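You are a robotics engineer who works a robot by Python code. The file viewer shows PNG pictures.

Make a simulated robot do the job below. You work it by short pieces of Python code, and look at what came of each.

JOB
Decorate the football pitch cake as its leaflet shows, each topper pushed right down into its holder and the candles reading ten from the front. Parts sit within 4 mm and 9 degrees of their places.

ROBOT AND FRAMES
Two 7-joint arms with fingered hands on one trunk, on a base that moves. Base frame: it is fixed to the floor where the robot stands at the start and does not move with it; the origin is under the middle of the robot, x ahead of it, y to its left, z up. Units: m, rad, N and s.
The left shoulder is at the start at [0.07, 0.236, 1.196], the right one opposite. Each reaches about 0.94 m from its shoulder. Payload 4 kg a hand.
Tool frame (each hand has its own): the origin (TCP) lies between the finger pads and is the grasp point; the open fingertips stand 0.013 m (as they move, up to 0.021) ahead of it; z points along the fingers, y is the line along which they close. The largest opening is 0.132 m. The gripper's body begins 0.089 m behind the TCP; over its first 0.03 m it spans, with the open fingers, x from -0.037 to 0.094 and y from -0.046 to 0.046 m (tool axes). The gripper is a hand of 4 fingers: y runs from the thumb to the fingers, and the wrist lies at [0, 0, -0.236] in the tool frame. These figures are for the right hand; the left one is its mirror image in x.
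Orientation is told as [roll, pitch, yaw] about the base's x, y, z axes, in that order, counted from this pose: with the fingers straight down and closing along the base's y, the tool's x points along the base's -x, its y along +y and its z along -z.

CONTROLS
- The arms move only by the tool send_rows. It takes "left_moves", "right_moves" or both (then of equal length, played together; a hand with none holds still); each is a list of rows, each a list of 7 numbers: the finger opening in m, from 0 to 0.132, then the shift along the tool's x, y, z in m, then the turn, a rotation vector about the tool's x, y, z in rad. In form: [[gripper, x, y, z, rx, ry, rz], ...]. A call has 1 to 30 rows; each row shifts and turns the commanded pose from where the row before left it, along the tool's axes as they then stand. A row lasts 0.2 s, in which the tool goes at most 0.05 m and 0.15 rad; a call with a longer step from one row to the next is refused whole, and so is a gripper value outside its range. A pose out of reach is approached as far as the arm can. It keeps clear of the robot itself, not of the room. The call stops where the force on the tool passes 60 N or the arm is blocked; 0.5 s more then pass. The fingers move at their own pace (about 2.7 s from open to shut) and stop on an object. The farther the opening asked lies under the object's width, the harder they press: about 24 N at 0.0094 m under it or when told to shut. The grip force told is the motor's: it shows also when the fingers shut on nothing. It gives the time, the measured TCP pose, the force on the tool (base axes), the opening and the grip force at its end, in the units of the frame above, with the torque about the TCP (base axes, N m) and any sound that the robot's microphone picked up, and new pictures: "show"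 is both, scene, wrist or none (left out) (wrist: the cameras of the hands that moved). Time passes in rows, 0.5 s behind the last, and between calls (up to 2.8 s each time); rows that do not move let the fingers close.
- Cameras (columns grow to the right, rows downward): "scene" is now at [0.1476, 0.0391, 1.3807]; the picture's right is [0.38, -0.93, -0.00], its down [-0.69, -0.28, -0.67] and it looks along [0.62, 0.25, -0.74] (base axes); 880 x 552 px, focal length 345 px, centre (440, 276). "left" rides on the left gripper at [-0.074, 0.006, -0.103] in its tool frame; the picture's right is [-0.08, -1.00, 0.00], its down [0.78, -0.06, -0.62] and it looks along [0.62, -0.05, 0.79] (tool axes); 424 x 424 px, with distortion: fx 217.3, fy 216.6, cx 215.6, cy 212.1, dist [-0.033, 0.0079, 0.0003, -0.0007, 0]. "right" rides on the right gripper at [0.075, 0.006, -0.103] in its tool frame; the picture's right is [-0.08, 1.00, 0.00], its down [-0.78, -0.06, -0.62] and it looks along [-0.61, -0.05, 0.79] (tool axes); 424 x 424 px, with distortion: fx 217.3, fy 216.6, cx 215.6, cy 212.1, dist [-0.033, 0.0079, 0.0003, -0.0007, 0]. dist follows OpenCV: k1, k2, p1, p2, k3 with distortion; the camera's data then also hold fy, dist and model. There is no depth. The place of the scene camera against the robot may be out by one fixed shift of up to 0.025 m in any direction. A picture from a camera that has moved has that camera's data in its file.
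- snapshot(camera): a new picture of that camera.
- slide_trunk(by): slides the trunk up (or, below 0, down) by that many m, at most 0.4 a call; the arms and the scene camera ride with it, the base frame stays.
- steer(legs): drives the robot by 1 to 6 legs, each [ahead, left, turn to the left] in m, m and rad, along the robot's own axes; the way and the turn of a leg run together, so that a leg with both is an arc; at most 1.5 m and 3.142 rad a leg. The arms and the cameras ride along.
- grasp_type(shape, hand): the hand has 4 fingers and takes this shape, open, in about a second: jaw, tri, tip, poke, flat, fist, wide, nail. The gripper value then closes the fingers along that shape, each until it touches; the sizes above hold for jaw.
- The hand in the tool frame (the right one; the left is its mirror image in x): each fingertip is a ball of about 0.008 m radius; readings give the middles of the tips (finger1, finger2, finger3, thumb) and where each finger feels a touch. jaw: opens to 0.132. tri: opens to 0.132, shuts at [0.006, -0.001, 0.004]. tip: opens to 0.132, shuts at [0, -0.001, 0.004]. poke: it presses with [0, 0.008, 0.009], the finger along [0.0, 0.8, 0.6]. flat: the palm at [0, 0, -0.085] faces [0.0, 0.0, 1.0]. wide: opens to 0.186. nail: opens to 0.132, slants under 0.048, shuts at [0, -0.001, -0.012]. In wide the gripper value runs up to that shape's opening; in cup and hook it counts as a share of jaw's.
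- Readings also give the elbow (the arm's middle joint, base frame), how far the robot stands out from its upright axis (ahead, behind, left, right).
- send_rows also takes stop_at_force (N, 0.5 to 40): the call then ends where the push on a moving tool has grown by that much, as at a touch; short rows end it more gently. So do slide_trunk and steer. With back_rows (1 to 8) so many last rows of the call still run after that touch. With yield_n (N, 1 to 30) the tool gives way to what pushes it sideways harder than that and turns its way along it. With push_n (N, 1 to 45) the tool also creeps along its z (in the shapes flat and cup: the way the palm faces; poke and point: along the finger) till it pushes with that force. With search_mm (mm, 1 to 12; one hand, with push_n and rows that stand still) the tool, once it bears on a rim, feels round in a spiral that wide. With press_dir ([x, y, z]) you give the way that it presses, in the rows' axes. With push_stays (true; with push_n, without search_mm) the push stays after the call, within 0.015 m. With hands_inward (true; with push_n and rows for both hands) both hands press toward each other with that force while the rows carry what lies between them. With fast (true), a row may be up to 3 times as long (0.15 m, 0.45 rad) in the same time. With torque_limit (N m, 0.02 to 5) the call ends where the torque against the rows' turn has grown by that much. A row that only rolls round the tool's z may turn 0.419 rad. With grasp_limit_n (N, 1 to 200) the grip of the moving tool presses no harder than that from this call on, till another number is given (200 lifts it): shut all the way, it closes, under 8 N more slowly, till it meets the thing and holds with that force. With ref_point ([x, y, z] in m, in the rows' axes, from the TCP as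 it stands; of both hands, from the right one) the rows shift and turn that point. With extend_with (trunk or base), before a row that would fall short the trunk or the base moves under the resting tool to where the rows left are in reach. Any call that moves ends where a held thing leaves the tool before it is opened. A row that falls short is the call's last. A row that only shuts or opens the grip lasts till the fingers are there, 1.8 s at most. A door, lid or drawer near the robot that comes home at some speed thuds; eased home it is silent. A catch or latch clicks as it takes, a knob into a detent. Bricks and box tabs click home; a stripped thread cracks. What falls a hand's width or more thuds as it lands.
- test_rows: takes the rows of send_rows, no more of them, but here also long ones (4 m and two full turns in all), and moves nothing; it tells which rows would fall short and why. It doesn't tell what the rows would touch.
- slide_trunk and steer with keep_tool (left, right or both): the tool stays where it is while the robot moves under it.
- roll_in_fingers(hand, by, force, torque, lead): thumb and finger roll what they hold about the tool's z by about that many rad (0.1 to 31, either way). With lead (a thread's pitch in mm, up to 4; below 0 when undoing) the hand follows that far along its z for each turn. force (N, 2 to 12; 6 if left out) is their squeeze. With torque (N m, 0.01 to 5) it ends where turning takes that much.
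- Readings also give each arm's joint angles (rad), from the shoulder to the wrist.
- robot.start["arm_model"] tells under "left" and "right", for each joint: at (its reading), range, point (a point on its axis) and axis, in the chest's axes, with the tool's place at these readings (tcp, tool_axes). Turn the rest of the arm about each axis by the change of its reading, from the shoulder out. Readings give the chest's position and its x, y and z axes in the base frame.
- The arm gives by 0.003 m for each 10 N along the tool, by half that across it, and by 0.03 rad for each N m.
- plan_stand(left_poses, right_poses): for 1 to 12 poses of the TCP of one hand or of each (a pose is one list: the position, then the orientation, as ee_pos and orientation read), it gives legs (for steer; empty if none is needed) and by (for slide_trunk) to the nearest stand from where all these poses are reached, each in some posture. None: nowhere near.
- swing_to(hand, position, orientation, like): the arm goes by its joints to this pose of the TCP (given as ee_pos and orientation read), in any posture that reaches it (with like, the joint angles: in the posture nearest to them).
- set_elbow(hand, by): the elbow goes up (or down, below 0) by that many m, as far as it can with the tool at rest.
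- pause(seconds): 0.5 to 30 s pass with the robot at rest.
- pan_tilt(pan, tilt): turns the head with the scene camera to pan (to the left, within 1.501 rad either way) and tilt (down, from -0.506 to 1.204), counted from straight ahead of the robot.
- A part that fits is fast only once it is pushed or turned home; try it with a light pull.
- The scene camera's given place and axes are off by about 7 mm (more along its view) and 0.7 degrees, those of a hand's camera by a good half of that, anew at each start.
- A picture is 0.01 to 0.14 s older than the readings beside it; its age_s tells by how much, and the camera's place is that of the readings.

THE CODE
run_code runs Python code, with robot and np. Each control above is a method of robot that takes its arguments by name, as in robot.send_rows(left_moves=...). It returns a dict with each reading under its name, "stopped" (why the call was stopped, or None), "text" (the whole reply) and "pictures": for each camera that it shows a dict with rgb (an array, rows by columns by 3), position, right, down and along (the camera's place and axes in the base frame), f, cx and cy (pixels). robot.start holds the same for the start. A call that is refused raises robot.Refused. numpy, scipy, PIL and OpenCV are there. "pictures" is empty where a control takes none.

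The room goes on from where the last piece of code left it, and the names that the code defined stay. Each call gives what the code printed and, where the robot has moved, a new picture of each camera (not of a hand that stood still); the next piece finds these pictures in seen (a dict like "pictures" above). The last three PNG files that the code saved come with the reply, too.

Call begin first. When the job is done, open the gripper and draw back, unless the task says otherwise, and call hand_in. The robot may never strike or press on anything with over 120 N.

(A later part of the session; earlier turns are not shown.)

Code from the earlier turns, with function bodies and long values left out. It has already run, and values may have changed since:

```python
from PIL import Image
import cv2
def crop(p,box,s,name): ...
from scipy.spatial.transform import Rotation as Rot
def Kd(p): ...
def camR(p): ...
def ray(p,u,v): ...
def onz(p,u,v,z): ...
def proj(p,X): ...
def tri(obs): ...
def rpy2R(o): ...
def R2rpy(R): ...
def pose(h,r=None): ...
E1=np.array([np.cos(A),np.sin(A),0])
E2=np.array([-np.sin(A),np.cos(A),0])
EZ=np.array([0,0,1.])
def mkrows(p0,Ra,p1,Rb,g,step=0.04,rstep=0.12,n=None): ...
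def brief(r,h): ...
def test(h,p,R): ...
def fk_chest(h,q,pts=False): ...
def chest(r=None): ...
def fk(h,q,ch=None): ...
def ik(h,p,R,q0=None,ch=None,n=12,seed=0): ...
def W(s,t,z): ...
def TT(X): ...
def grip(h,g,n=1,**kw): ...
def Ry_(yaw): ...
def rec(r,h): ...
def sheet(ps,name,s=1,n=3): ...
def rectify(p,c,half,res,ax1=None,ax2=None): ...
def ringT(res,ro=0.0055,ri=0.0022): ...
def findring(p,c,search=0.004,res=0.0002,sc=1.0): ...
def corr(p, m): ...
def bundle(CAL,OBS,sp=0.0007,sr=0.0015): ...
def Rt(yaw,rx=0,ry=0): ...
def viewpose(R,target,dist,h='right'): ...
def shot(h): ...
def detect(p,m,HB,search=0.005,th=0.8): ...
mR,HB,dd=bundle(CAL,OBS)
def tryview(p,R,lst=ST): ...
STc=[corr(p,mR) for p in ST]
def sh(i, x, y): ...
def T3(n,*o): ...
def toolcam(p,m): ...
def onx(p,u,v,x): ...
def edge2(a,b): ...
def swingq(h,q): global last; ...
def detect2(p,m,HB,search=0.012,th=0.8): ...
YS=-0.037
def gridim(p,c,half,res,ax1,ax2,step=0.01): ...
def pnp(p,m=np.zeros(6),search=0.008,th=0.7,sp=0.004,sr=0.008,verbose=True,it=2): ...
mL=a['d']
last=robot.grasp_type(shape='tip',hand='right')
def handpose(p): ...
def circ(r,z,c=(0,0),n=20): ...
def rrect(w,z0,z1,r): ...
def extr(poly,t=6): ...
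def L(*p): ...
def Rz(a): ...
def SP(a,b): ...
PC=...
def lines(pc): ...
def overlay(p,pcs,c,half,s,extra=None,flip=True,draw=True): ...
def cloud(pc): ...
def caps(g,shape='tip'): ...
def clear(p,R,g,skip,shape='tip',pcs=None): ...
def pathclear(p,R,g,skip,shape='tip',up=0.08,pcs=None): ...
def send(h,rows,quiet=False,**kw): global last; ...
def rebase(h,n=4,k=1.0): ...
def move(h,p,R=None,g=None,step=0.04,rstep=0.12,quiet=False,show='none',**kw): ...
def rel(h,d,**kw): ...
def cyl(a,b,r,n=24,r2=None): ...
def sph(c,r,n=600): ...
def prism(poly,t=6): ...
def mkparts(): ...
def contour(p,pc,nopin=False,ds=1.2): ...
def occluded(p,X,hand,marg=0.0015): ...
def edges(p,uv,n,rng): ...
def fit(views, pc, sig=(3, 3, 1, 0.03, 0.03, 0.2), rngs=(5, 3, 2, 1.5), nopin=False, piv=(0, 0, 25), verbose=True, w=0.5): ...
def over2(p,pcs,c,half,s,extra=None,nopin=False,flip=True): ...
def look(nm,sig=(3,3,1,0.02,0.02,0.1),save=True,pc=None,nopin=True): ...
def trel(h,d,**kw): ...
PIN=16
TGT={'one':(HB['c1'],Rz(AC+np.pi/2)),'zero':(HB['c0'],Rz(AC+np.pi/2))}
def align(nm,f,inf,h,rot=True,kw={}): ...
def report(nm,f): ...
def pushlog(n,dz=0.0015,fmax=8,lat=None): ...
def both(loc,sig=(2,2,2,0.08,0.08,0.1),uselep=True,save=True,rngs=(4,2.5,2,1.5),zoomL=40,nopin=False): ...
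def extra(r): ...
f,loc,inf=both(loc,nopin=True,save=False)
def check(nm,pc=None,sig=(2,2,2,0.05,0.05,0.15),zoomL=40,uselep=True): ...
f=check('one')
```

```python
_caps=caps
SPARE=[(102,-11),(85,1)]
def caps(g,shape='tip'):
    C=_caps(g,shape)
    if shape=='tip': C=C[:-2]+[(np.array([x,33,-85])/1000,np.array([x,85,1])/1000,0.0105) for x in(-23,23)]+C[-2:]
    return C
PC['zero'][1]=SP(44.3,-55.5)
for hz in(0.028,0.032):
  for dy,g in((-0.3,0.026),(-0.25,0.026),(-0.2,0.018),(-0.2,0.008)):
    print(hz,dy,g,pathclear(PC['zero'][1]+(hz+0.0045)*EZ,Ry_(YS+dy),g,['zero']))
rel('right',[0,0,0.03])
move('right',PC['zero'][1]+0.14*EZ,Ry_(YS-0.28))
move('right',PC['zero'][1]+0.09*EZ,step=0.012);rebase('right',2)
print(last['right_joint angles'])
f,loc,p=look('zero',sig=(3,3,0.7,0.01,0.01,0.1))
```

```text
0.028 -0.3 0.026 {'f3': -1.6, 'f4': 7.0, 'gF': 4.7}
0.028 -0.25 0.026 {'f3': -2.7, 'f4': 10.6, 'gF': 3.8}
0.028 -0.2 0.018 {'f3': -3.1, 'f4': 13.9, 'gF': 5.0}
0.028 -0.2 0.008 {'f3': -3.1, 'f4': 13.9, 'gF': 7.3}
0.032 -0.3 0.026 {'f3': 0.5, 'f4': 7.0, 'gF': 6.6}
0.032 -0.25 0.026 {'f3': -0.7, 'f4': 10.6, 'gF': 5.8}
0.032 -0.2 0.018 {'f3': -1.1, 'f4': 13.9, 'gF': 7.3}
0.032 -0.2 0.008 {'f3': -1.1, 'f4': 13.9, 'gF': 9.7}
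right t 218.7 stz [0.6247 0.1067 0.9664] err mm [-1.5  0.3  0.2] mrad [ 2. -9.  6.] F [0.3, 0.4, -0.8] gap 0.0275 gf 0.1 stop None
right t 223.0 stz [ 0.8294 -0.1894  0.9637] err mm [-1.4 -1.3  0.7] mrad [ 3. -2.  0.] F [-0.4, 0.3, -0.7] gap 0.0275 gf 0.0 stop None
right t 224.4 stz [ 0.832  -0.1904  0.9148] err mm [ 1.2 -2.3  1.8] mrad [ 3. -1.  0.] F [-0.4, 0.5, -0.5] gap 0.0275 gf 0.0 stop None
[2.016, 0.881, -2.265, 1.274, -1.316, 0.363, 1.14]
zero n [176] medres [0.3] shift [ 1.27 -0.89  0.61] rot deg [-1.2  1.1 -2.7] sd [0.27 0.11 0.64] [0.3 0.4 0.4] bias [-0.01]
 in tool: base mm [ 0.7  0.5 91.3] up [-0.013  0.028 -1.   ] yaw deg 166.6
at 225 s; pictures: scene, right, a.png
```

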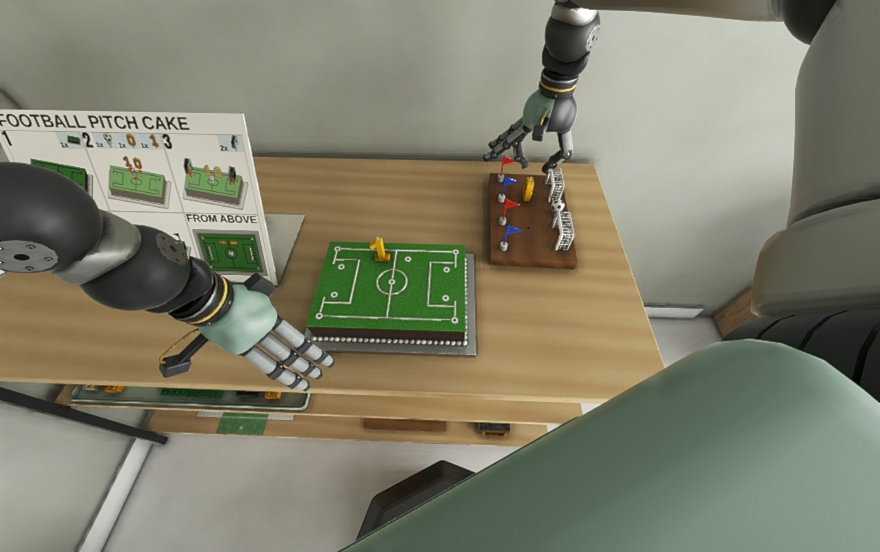

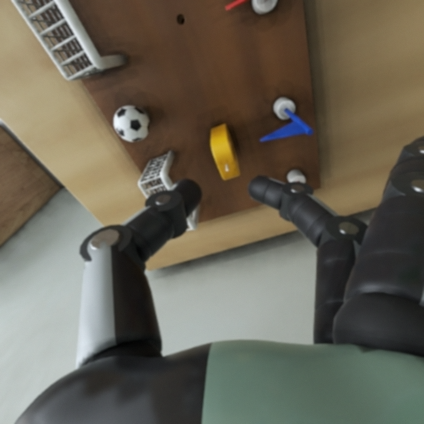

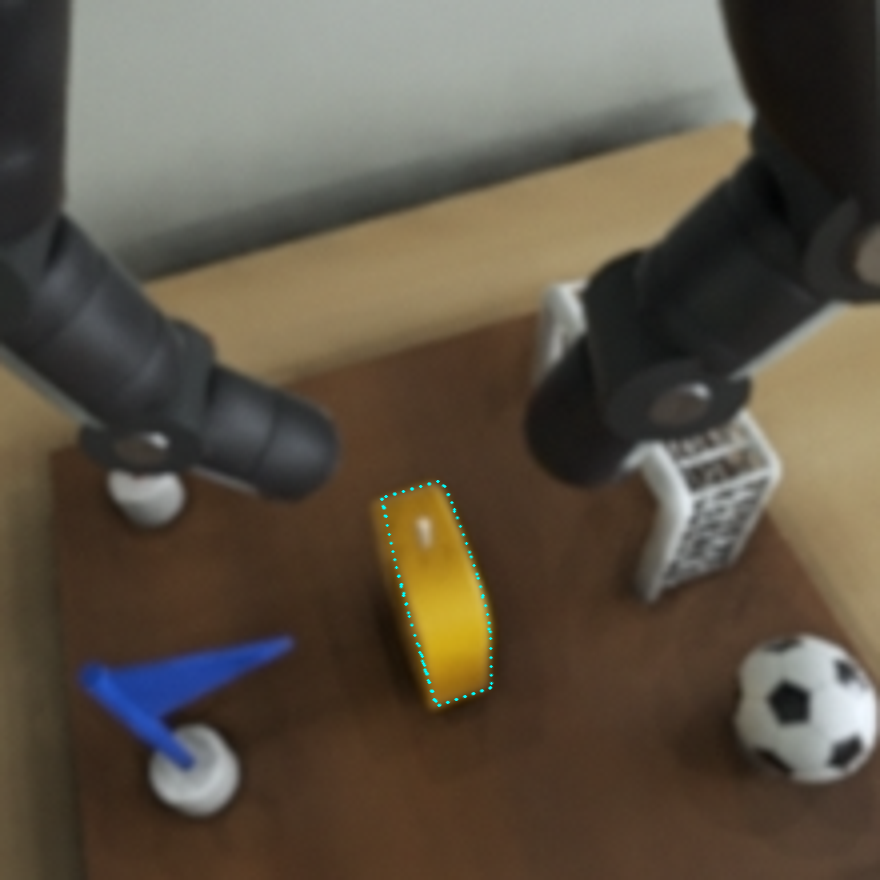

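```python
print(pathclear(PC['zero'][1]+0.0505*EZ,Ry_(YS-0.28),0.026,['zero']),pathclear(PC['zero'][1]+0.0505*EZ,Ry_(YS-0.2),0.012,['zero']))
trel('right',[0.0005,0.001,0.025],step=0.005,stop_at_force=3)
f,loc,p=look('zero',sig=(3,3,0.7,0.01,0.01,0.03))
trel('right',[loc[1][0],loc[1][1],loc[1][2]-0.0505],step=0.004,stop_at_force=3)
f,loc,p=look('zero',sig=(3,3,0.7,0.01,0.01,0.03))
```

```text
{'f3': 5.1, 'f4': 8.7, 'gF': 13.9} {'f3': 3.2, 'f4': 14.6}
right t 226.5 stz [ 0.8317 -0.187   0.8882] err mm [ 1.2  1.8 -1.1] mrad [-0. -0.  0.] F [0.9, -0.8, -1.1] gap 0.0275 gf 0.1 stop None
zero n [174] medres [0.2] shift [0.93 0.   1.1 ] rot deg [-0.9  1.4 -0.8] sd [0.29 0.13 0.58] [0.2 0.4 0.3] bias [0.05]
 in tool: base mm [-0.  -1.8 64.1] up [-0.019  0.026 -0.999] yaw deg 164.7
right t 228.2 stz [ 0.8305 -0.1899  0.8753] err mm [ 0.4  0.6 -0.4] mrad [0. 0. 0.] F [0.1, 0.2, -0.3] gap 0.0275 gf 0.0 stop None
zero n [172] medres [0.17] shift [1.23 0.69 0.94] rot deg [-0.3  1.  -0.5] sd [0.31 0.13 0.56] [0.2 0.4 0.3] bias [-0.05]
 in tool: base mm [-0.4  2.6 51.4] up [-0.015  0.013 -1.   ] yaw deg 164.4
at 229 s; pictures: scene, right, a.png
```

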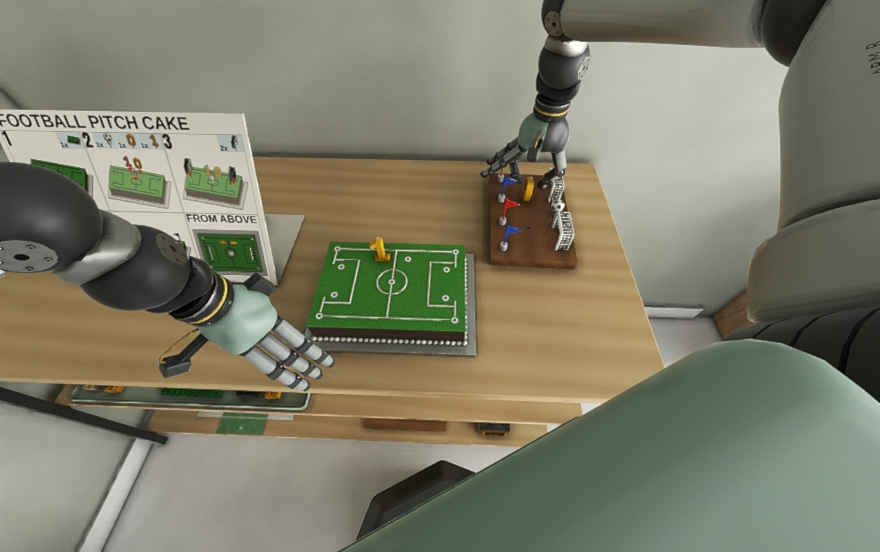

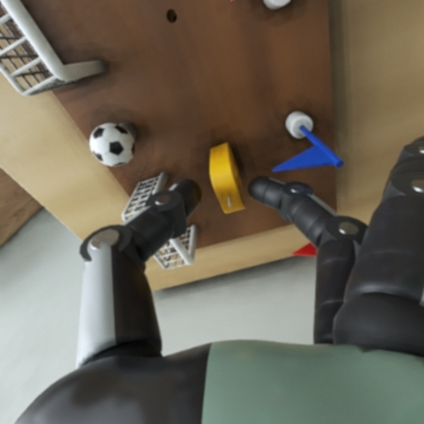

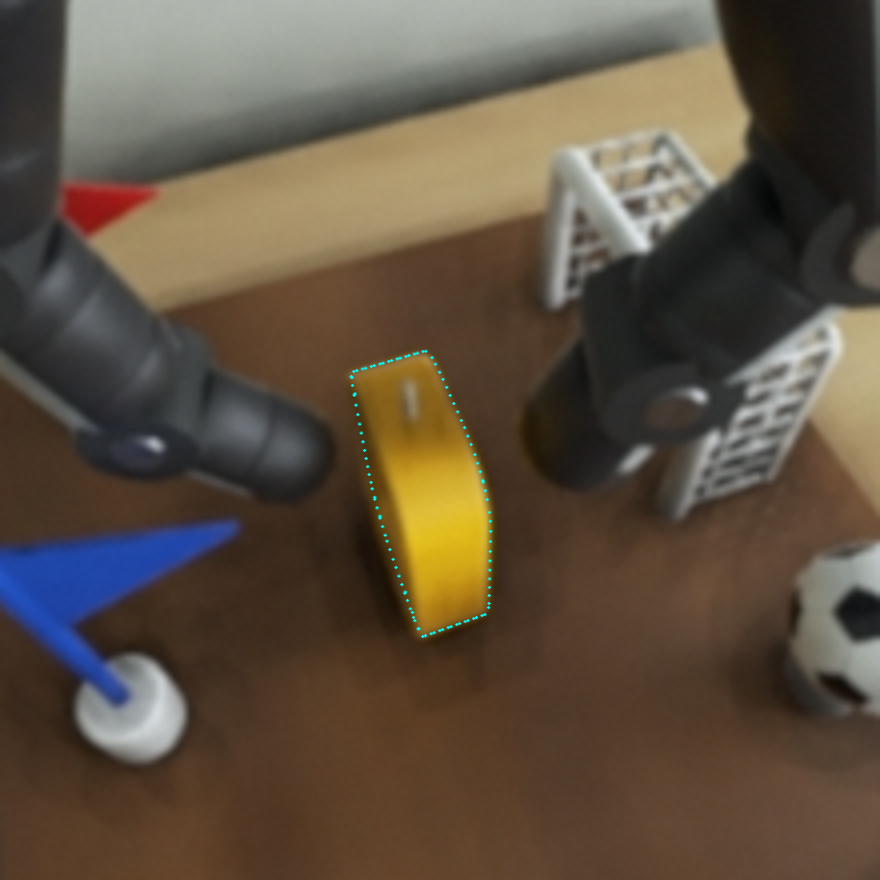

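```python
def center(nm,hz,tol=0.0008,n=3,piv=None,sig=(3,3,0.7,0.01,0.01,0.03),gain=0.65,off=(0,0)):
    for i in range(n):
        f,loc,p=look(nm,sig=sig,save=True)
        c=loc[1]+loc[2]@np.array([off[0],off[1],hz])-np.array([0,0,0.0043]);print('  grip point err',(c*1000).round(1))
        if np.abs(c[:2]).max()<tol and abs(c[2])<0.0012 or i==n-1: break
        trel('right',c*gain,step=0.002,quiet=True)
    return f,loc,p
f,loc,p=center('zero',0.046)
r=grip('right',0.0,1,grasp_limit_n=10);r=grip('right',0.0,3);print(r['right_fingertips'],r.get('right_touch'))
f,loc,p=look('zero',pc=f,sig=(2,2,0.7,0.03,0.03,0.2))
```

```text
zero n [163] medres [0.18] shift [1.3  0.62 0.94] rot deg [-0.4  1.1 -0.4] sd [0.31 0.13 0.56] [0.2 0.4 0.3] bias [-0.06]
 in tool: base mm [-0.5  2.5 51.5] up [-0.017  0.015 -1.   ] yaw deg 164.4
  grip point err [-1.2  3.2  1.2]
zero n [173] medres [0.2] shift [ 1.35 -0.45  0.97] rot deg [-0.7  1.1 -0.6] sd [0.3  0.13 0.54] [0.2 0.4 0.3] bias [-0.08]
 in tool: base mm [-0.8 -0.1 50.9] up [-0.016  0.02  -1.   ] yaw deg 164.5
  grip point err [-1.5  0.8  0.6]
zero n [173] medres [0.24] shift [1.02 0.07 1.01] rot deg [-1.1  1.5 -0.9] sd [0.3  0.14 0.55] [0.2 0.4 0.3] bias [-0.13]
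 in tool: base mm [ 1.9 -0.9 49.2] up [-0.02   0.03  -0.999] yaw deg 164.9
  grip point err [ 1.   0.5 -1.1]
right t 232.9 stz [ 0.8332 -0.1884  0.8731] err mm [ 0.6  0.1 -1.4] mrad [-0. -0.  0.] F [0.3, 0.0, -0.5] gap 0.008 gf 9.5 stop None
right t 233.6 stz [ 0.8332 -0.1884  0.8731] err mm [ 0.6  0.1 -1.4] mrad [-0. -0.  0.] F [0.2, 0.1, -0.2] gap 0.008 gf 9.9 stop None
[[0.0237, 0.084, 0.0023], [-0.0003, 0.0136, 0.0046], [-0.0229, 0.0839, 0.0021], [0.0006, -0.013, 0.0029]] [None, [-0.0011, 0.0071, 0.0054], None, [0.0004, -0.0061, 0.004]]
zero n [227] medres [0.14] shift [0.22 1.28 0.4 ] rot deg [ 0.1 -0.9 -6.4] sd [0.31 0.12 0.58] [0.2 0.5 0.2] bias [0.54]
 in tool: base mm [ 2.   0.6 48.7] up [-0.009  0.022 -1.   ] yaw deg 171.2
at 234 s; pictures: scene, right, a.png
```

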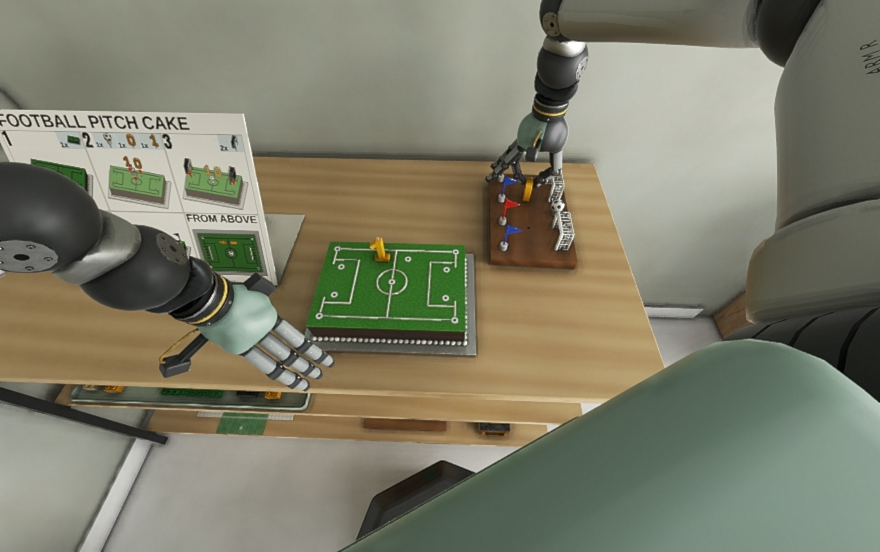

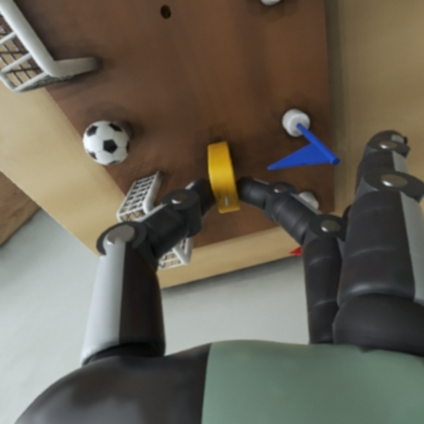

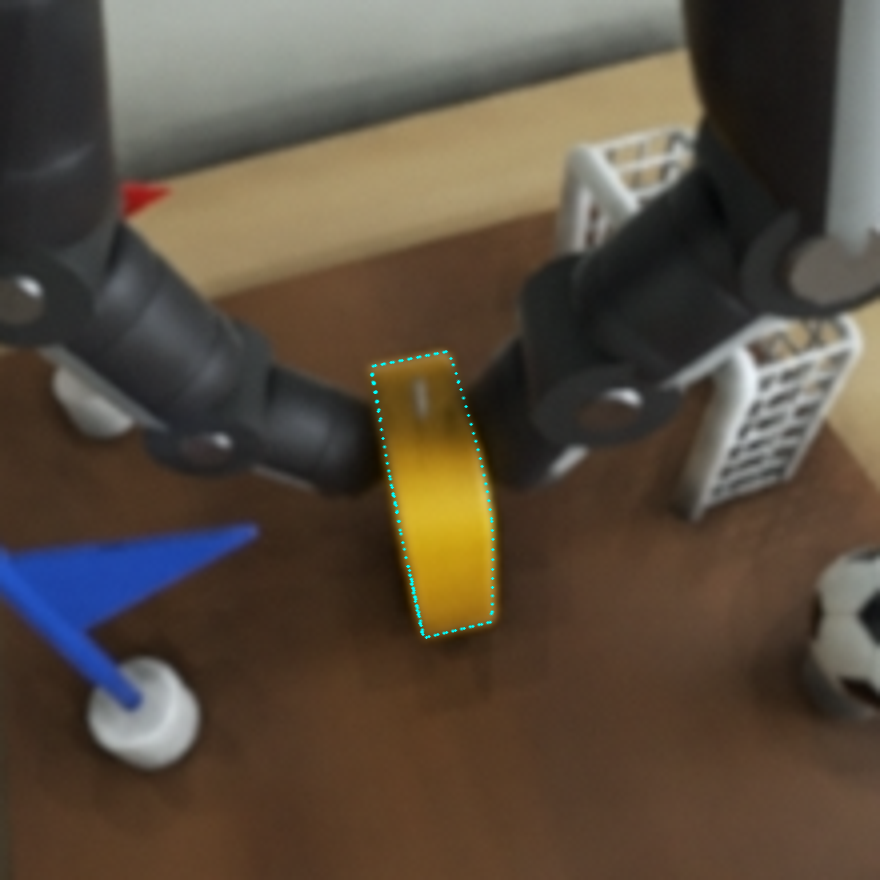

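```python
def held(loc): return [loc[0],pose('right')[0]+pose('right')[1]@loc[1],pose('right')[1]@loc[2]]
rel('right',[0,0,0.02],step=0.0025)
f,loc,p=look('zero',pc=held(loc),sig=(2,2,1.5,0.06,0.06,0.15))
rel('right',[0,0,0.08],step=0.012)
move('right',HB['c0']+0.135*EZ,Ry_(np.pi/2),step=0.025,rstep=0.1)
move('right',HB['c0']+0.078*EZ,step=0.012)
rebase('right',3)
f,loc,inf=both(loc,rngs=(6,4,2.5,2,1.5));report('zero',f)
```

```text
right t 236.2 stz [ 0.8335 -0.1884  0.8928] err mm [ 1.   0.2 -1.7] mrad [-0. -0.  0.] F [-0.7, -0.5, -0.5] gap 0.0082 gf 10.1 stop None
zero n [304] medres [0.09] shift [-1.83 -0.97  2.76] rot deg [-1.3 -2.4 -0.5] sd [0.52 0.19 0.95] [0.1 0.5 0.2] bias [0.54]
 in tool: base mm [ 2.1 -1.1 45.9] up [ 0.037  0.029 -0.999] yaw deg 171.7
right t 238.5 stz [ 0.8315 -0.1871  0.9726] err mm [-1.1  1.4 -1.9] mrad [ 2. -1.  2.] F [-0.6, 0.3, -0.8] gap 0.0082 gf 10.0 stop None
right t 243.3 stz [0.6243 0.0598 0.9875] err mm [-1.6  1.3 -3.6] mrad [-1. -3.  1.] F [-0.7, 0.1, 0.6] gap 0.0082 gf 9.4 stop None
right t 244.7 stz [0.6264 0.0586 0.9322] err mm [ 0.4  0.2 -1.9] mrad [-2. -3.  1.] F [0.1, -0.3, -0.2] gap 0.0082 gf 10.0 stop None
zero n [271, 104] medres [0.18, 0.32] shift [-1.54  1.73 -3.22] rot deg [ 0.2 -0.   0.4] sd [0.04 0.09 0.14] [0.3 0.1 0.2] bias [0.79 0.06]
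 hand vis-read [0.8 0.8 0.5]  in tool: base [ 0.3  0.4 49.1] up [ 0.041  0.03  -0.999] yaw 171.4
 >> tip-hole [ 1.2  1.5 11.9] base-hole [ 0.7  0.8 27.8] rot err deg [ 2.2 -2.   8.9]
at 245 s; pictures: scene, right, a.png, b.png
```

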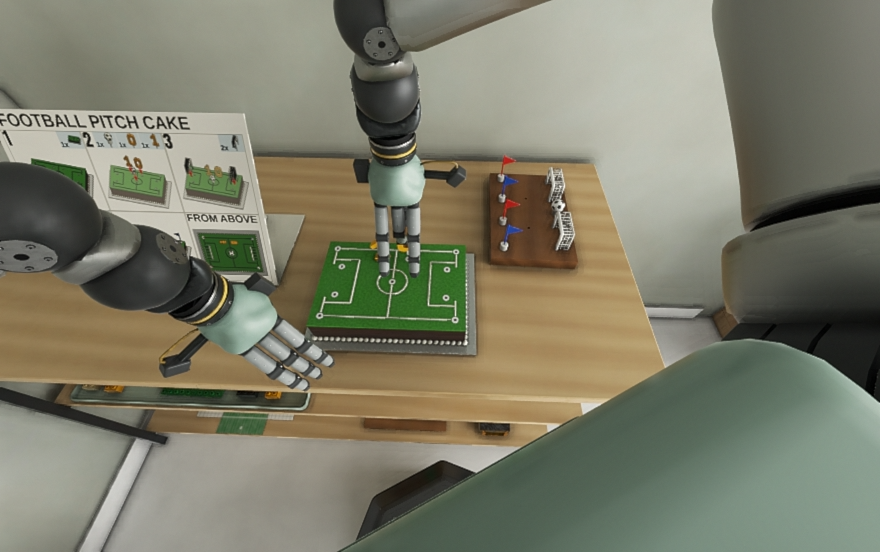

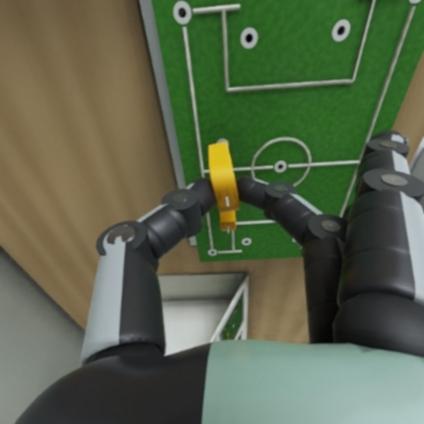

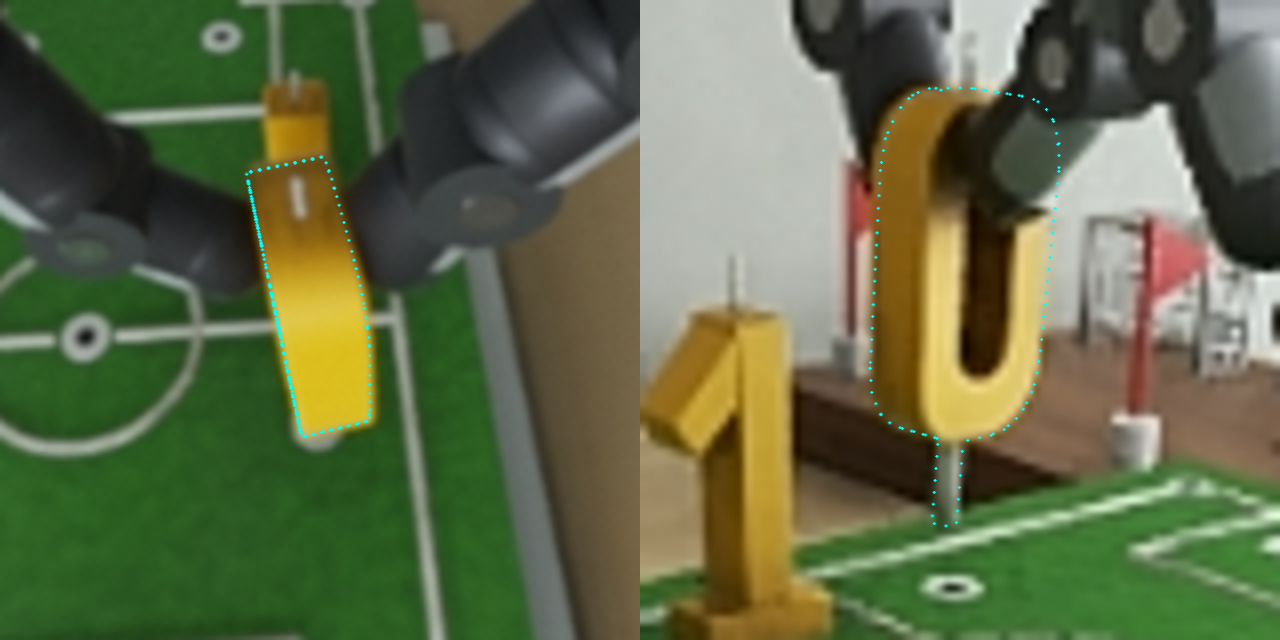

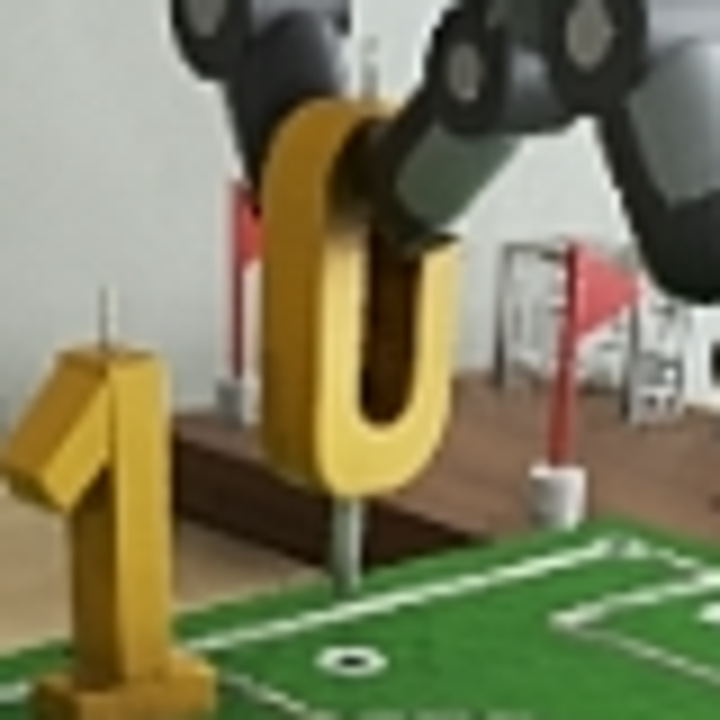

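```python
def servo(nm,loc,f,inf,h=0.0185,tol=0.0007,n=5,**kw):
    for i in range(n):
        tb,tR=TGT[nm];tip=f[1]-PIN/1000*f[2][:,2];e=tb+(h-PIN/1000)*EZ-tip
        ang=np.linalg.norm(Rot.from_matrix(f[2]@tR.T).as_rotvec())
        if np.linalg.norm(e[:2])<tol and abs(e[2])<0.0015 and ang<0.025: break
        if ang>=0.025: align(nm,f,inf,h+(0.002 if i==0 else 0),kw=dict(quiet=True))
        else: rel('right',e*np.array([0.6,0.6,0.8]),step=0.002,quiet=True)
        f,loc,inf=both(loc,**kw);report(nm,f)
    return f,loc,inf
f,loc,inf=servo('zero',loc,f,inf)
```

```text
move by [ 1.1  0.9 -7.4] rot deg [-2.2  2.  -8.9]
zero n [282, 99] medres [0.13, 0.29] shift [ 0.06  0.07 -0.05] rot deg [-0.1 -0.2  0.3] sd [0.04 0.08 0.15] [0.3 0.1 0.2] bias [0.86 0.05]
 hand vis-read [1.1 2.2 1. ]  in tool: base [ 0.2  0.3 49.1] up [ 0.04   0.033 -0.999] yaw 171.1
 >> tip-hole [-1.1 -0.7  4.1] base-hole [-1.2 -0.7 20.1] rot err deg [-0.2 -0.3  0.3]
zero n [282, 95] medres [0.13, 0.4] shift [-0.01 -0.09  0.28] rot deg [ 0.  -0.   0.1] sd [0.04 0.09 0.15] [0.3 0.1 0.2] bias [0.84 0.05]
 hand vis-read [ 0.9 -0.2  1. ]  in tool: base [ 0.3  0.3 48.9] up [ 0.041  0.033 -0.999] yaw 171.0
 >> tip-hole [-0.2 -0.3  2.5] base-hole [-0.3 -0.3 18.5] rot err deg [-0.1 -0.5  0.4]
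at 249 s; pictures: scene, right, a.png, b.png
```

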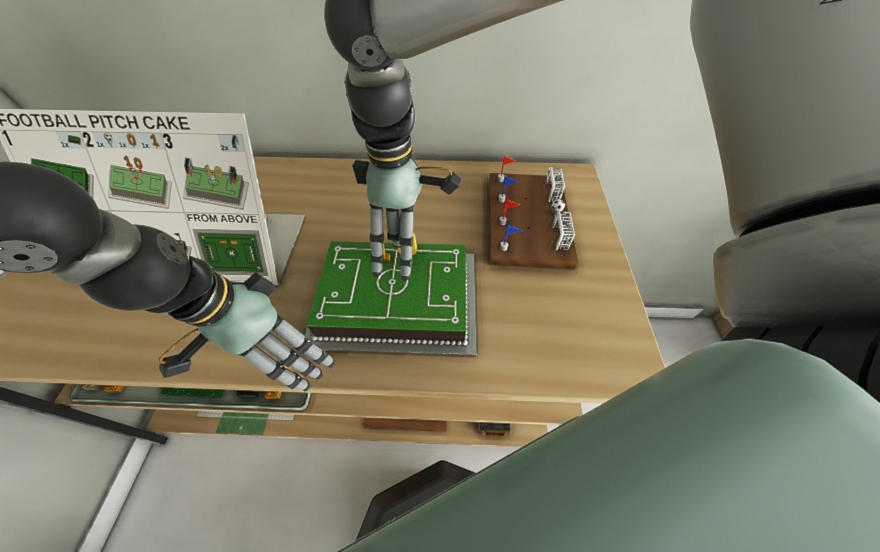

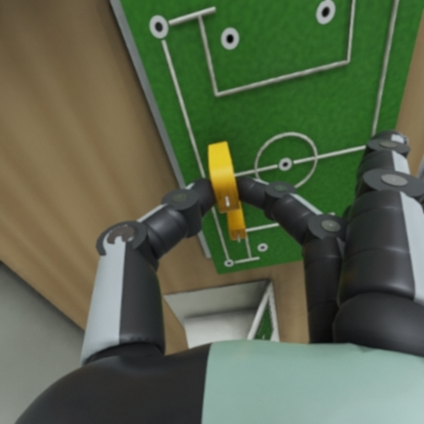

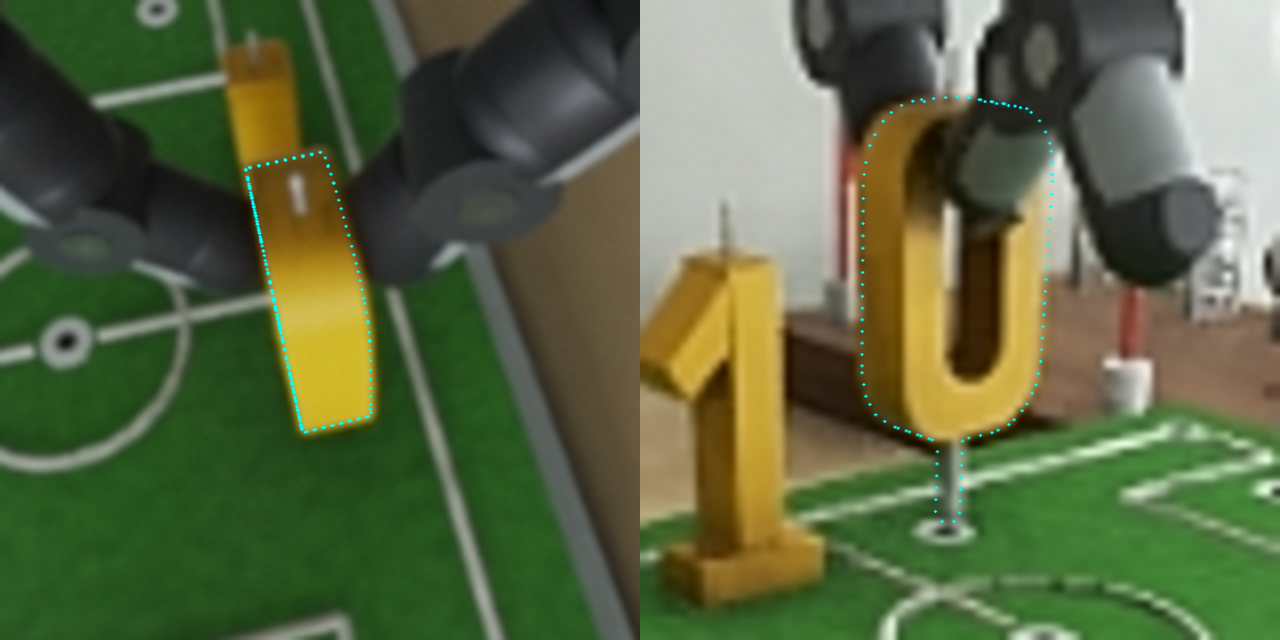

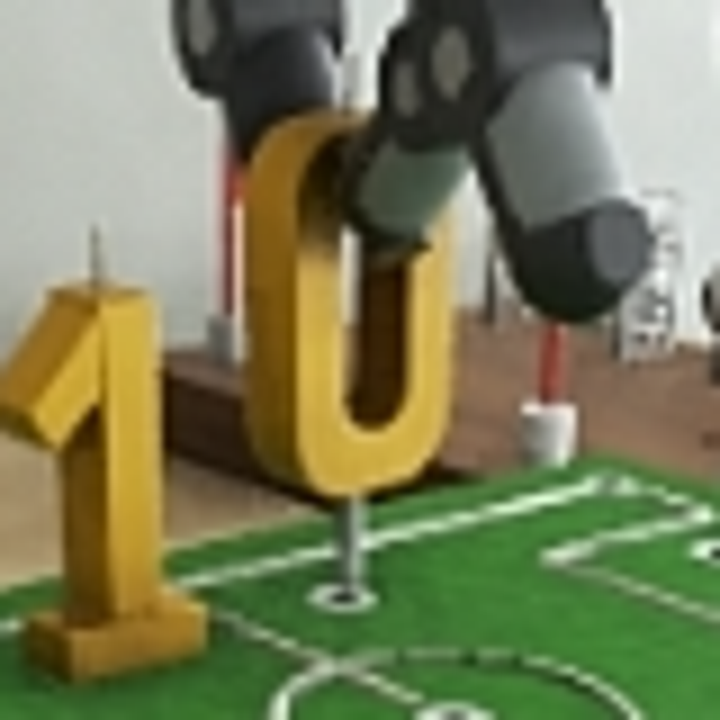

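```python
rel('right',W(0.0002,0.0007,-0.0003),step=0.001)
r=rel('right',[0,0,-0.008],step=0.0007,stop_at_force=2.5)
f,loc,inf=both(loc,nopin=True);report('zero',f);print(last['right_mean force'])
```

```text
right t 249.4 stz [0.6266 0.061  0.9226] err mm [-0.5 -0.4  0. ] mrad [-1. -3.  1.] F [0.2, 0.8, 0.5] gap 0.0082 gf 10.1 stop None
right t 252.0 stz [0.6274 0.0595 0.9145] err mm [ 0.3 -1.9 -0.1] mrad [-1. -3.  1.] F [0.0, -0.3, -0.2] gap 0.0082 gf 10.0 stop None
zero n [266, 79] medres [0.1, 0.17] shift [-0.05  0.19 -0.32] rot deg [ 0.2 -0.   0.3] sd [0.04 0.09 0.16] [0.3 0.1 0.2] bias [0.91 0.12]
 hand vis-read [0.1 2.2 0.4]  in tool: base [ 0.   0.3 49.2] up [ 0.044  0.033 -0.999] yaw 170.7
 >> tip-hole [-0.2  0.8 -6.2] base-hole [-0.3  0.8  9.8] rot err deg [-0.  -0.4  0.7]
[0.28, -0.43, -0.19]
at 253 s; pictures: scene, right, a.png, b.png
```

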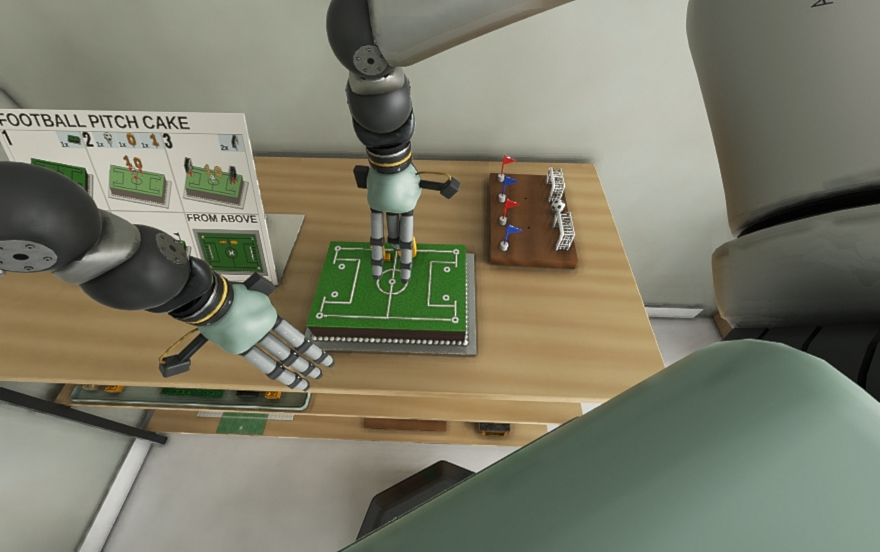

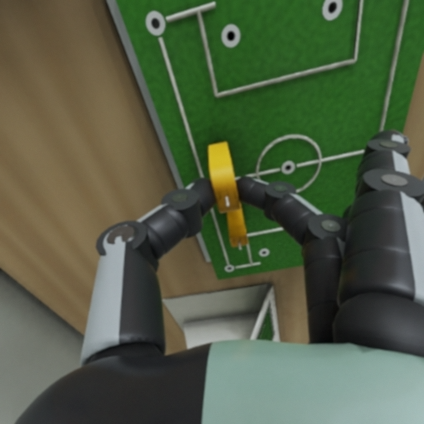

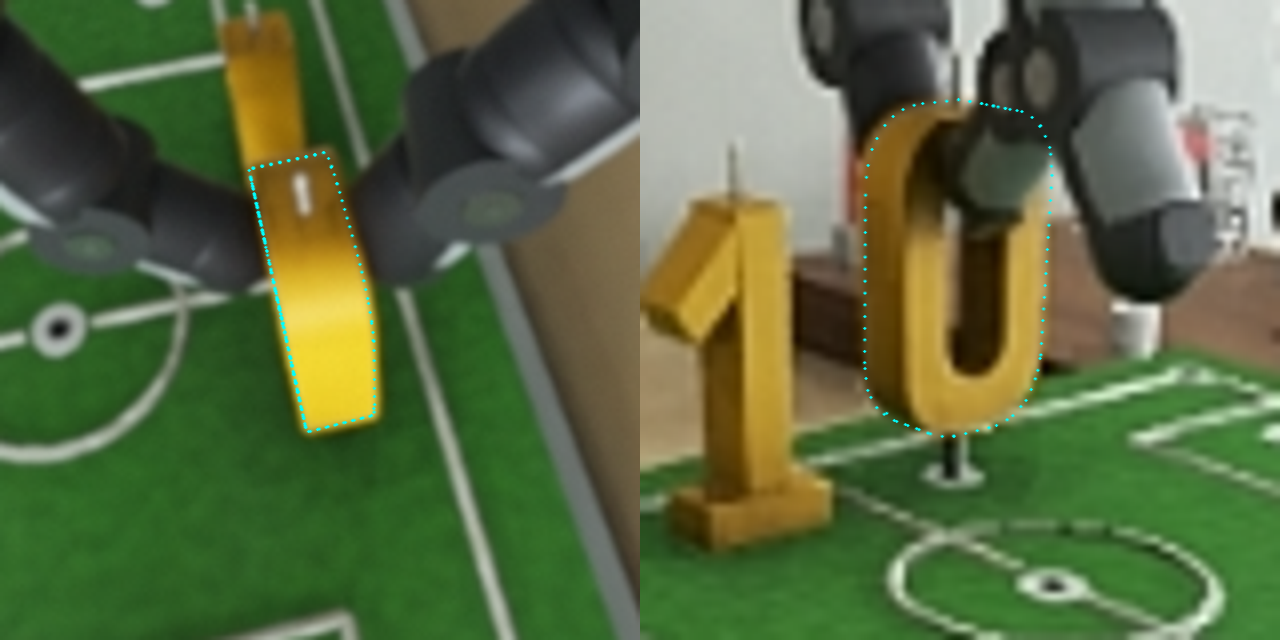

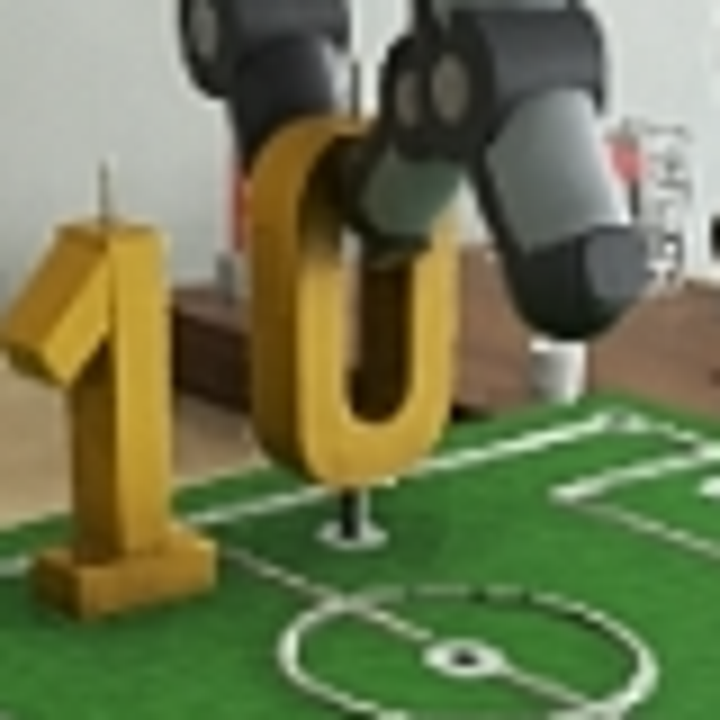

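```python
rel('right',W(0,-0.0003,-0.007),step=0.001,stop_at_force=3)
pushlog(7,dz=0.0012,fmax=4.5)
f,loc,inf=both(loc,nopin=True);report('zero',f)
```

```text
right t 254.5 stz [0.6268 0.0596 0.9082] err mm [-0.3 -1.5  0.6] mrad [-1. -3.  1.] F [0.0, 0.3, 0.1] gap 0.0082 gf 10.1 stop None
 cmd z 0.9064 z 0.9067 F [0.2 0.  0. ] gf 9.9 None []
 cmd z 0.9052 z 0.9042 F [0.1 0.3 0.2] gf 10.2 None []
 cmd z 0.9040 z 0.9031 F [0.  0.3 0.6] gf 10.3 None []
 cmd z 0.9028 z 0.9029 F [ 0.5 -0.3  2. ] gf 10.3 None []
 cmd z 0.9016 z 0.9038 F [ 0.3 -0.2  3.5] gf 10.0 None []
 cmd z 0.9004 z 0.9033 F [ 0.  -0.3  6.5] gf 9.6 None []
zero n [273, 80] medres [0.12, 0.34] shift [-0.3   0.11  1.44] rot deg [ 1.5  0.6 -0.9] sd [0.04 0.1  0.16] [0.3 0.1 0.2] bias [ 0.86 -0.04]
 hand vis-read [0.9 1.1 0.5]  in tool: base [-0.6  1.  47.7] up [ 0.069  0.019 -0.997] yaw 171.6
 >> tip-hole [ -1.    1.3 -15.9] base-hole [-1.   0.8  0.1] rot err deg [ 1.7  0.2 -0.2]
at 262 s; pictures: scene, right, a.png, b.png
```

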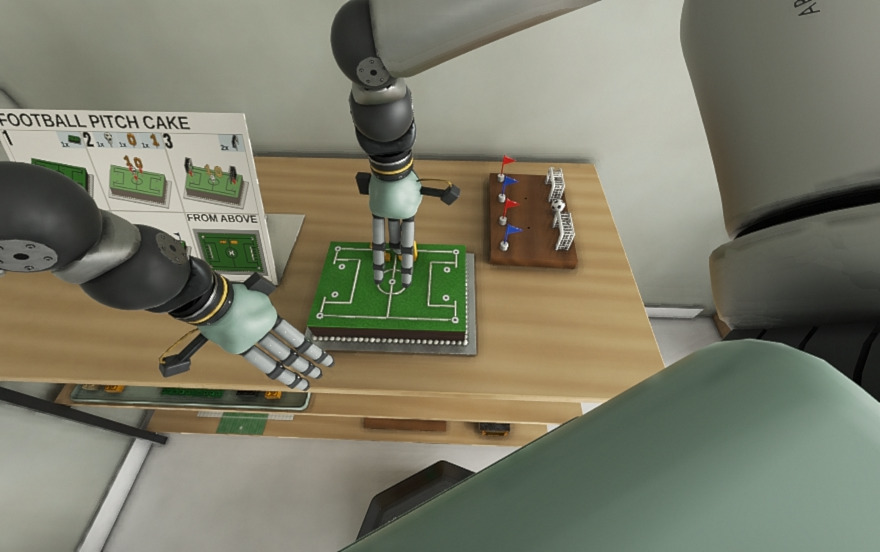

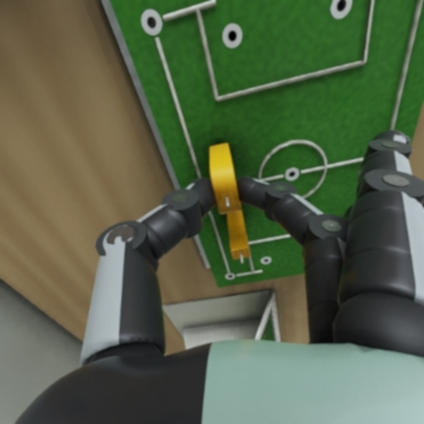

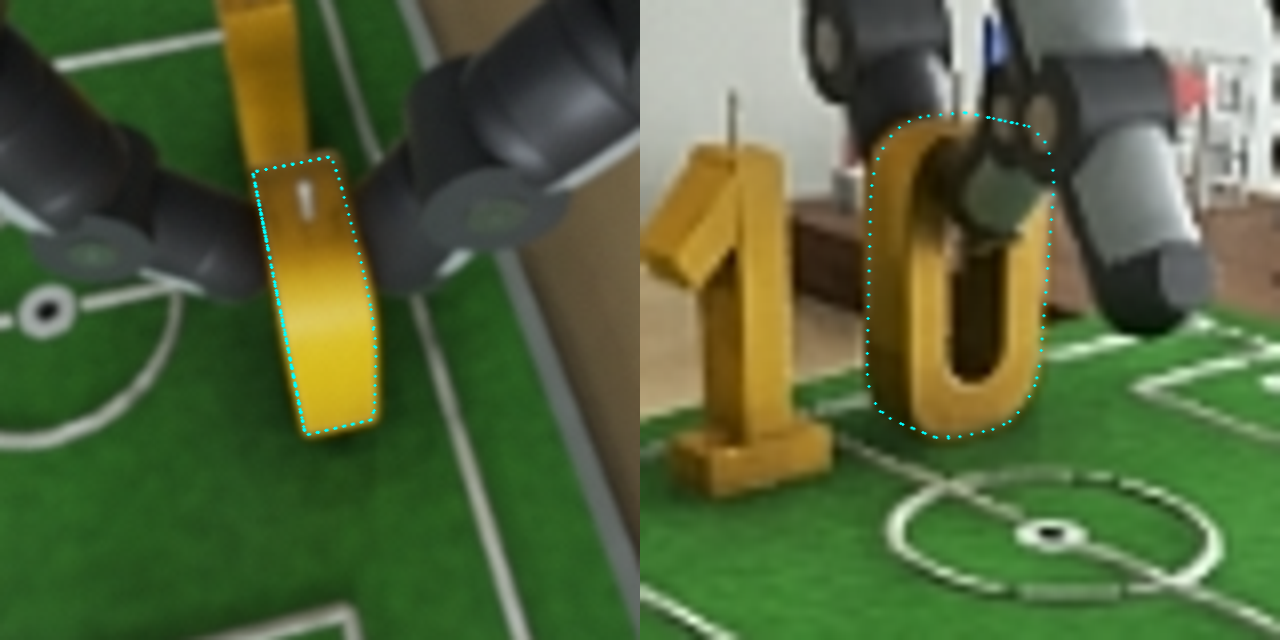

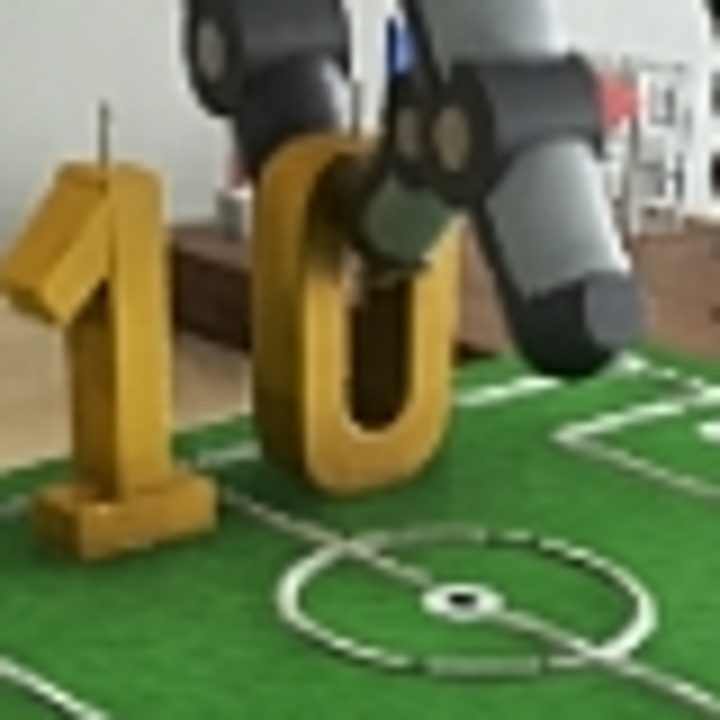

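```python
pushlog(2,dz=-0.0012,fmax=20)
grip('right',0.03,1);grip('right',0.03,2,quiet=True)
rel('right',[0,0,0.04],step=0.006)
f=check('zero')
def spotmap(p,c,r=0.013,n=300):
    # orthographic top view of the ball's upper half
    a=np.linspace(-1,1,n);xx,yy=np.meshgrid(a,a);zz=np.sqrt(np.clip(1-xx**2-yy**2,0,1))
    N=xx[...,None]*(-E2)+yy[...,None]*(-E1)+zz[...,None]*EZ;X=c+r*N
    uv=proj(p,X.reshape(-1,3)).reshape(n,n,2).astype(np.float32)
    im=cv2.remap(p['rgb'],uv[...,0],uv[...,1],cv2.INTER_CUBIC);vis=(((p['position']-X)*N).sum(-1)>0)&(xx**2+yy**2<1);im[~vis]=(0,60,90);return im
ims=[]
for q in (STc[2],STc[3],corr(p,mR)):
    fb=fit([(q,None)],PC['ball'],nopin=True,sig=(3,3,1,.01,.01,.01));ims.append(spotmap(q,fb[1]+0.026*EZ))
sheet(ims,'b.png')
```

```text
cmd z 0.9016 z 0.9035 F [-0.1 -0.3  5. ] gf 9.7 None []
 cmd z 0.9028 z 0.9039 F [-0.1 -0.1  3. ] gf 9.9 None []
right t 265.5 stz [0.6264 0.0588 0.9033] err mm [-0.7 -2.3  0.5] mrad [ 1. -3.  2.] F [-0.3, 0.0, -0.3] gap 0.0293 gf 0.1 stop None
right t 267.9 stz [0.6271 0.0598 0.9435] err mm [-0.  -1.3  0.7] mrad [ 1. -3.  2.] F [-0.4, 0.1, 0.0] gap 0.0294 gf 0.0 stop None
zero n [222, 106] medres [0.24, 0.33] shift [-1.85  0.17  0.14] rot deg [-0.3  2.5 -3.2] sd [0.05 0.09 0.14] [0.4 0.2 0.3] bias [ 0.4  -0.16]
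 >> tip-hole [ -3.6   0.  -15.8] base-hole [-2.9  0.1  0.2] rot err deg [-0.3  2.5 -3.2]
ball n [69] medres [0.19] shift [0.35 0.37 0.23] rot deg [ 0.4 -0.   0. ] sd [0.12 0.41 0.92] [0.4 0.4 0.6] bias [0.12]
ball n [80] medres [0.3] shift [0.08 0.55 0.19] rot deg [ 0.4 -0.8  0. ] sd [0.35 0.4  0.91] [0.4 0.4 0.6] bias [0.11]
ball n [80] medres [0.19] shift [0.05 1.41 0.13] rot deg [ 0.  -0.1 -0. ] sd [0.11 0.46 0.83] [0.5 0.5 0.6] bias [0.05]
at 268 s; pictures: scene, right, a.png, b.png
```

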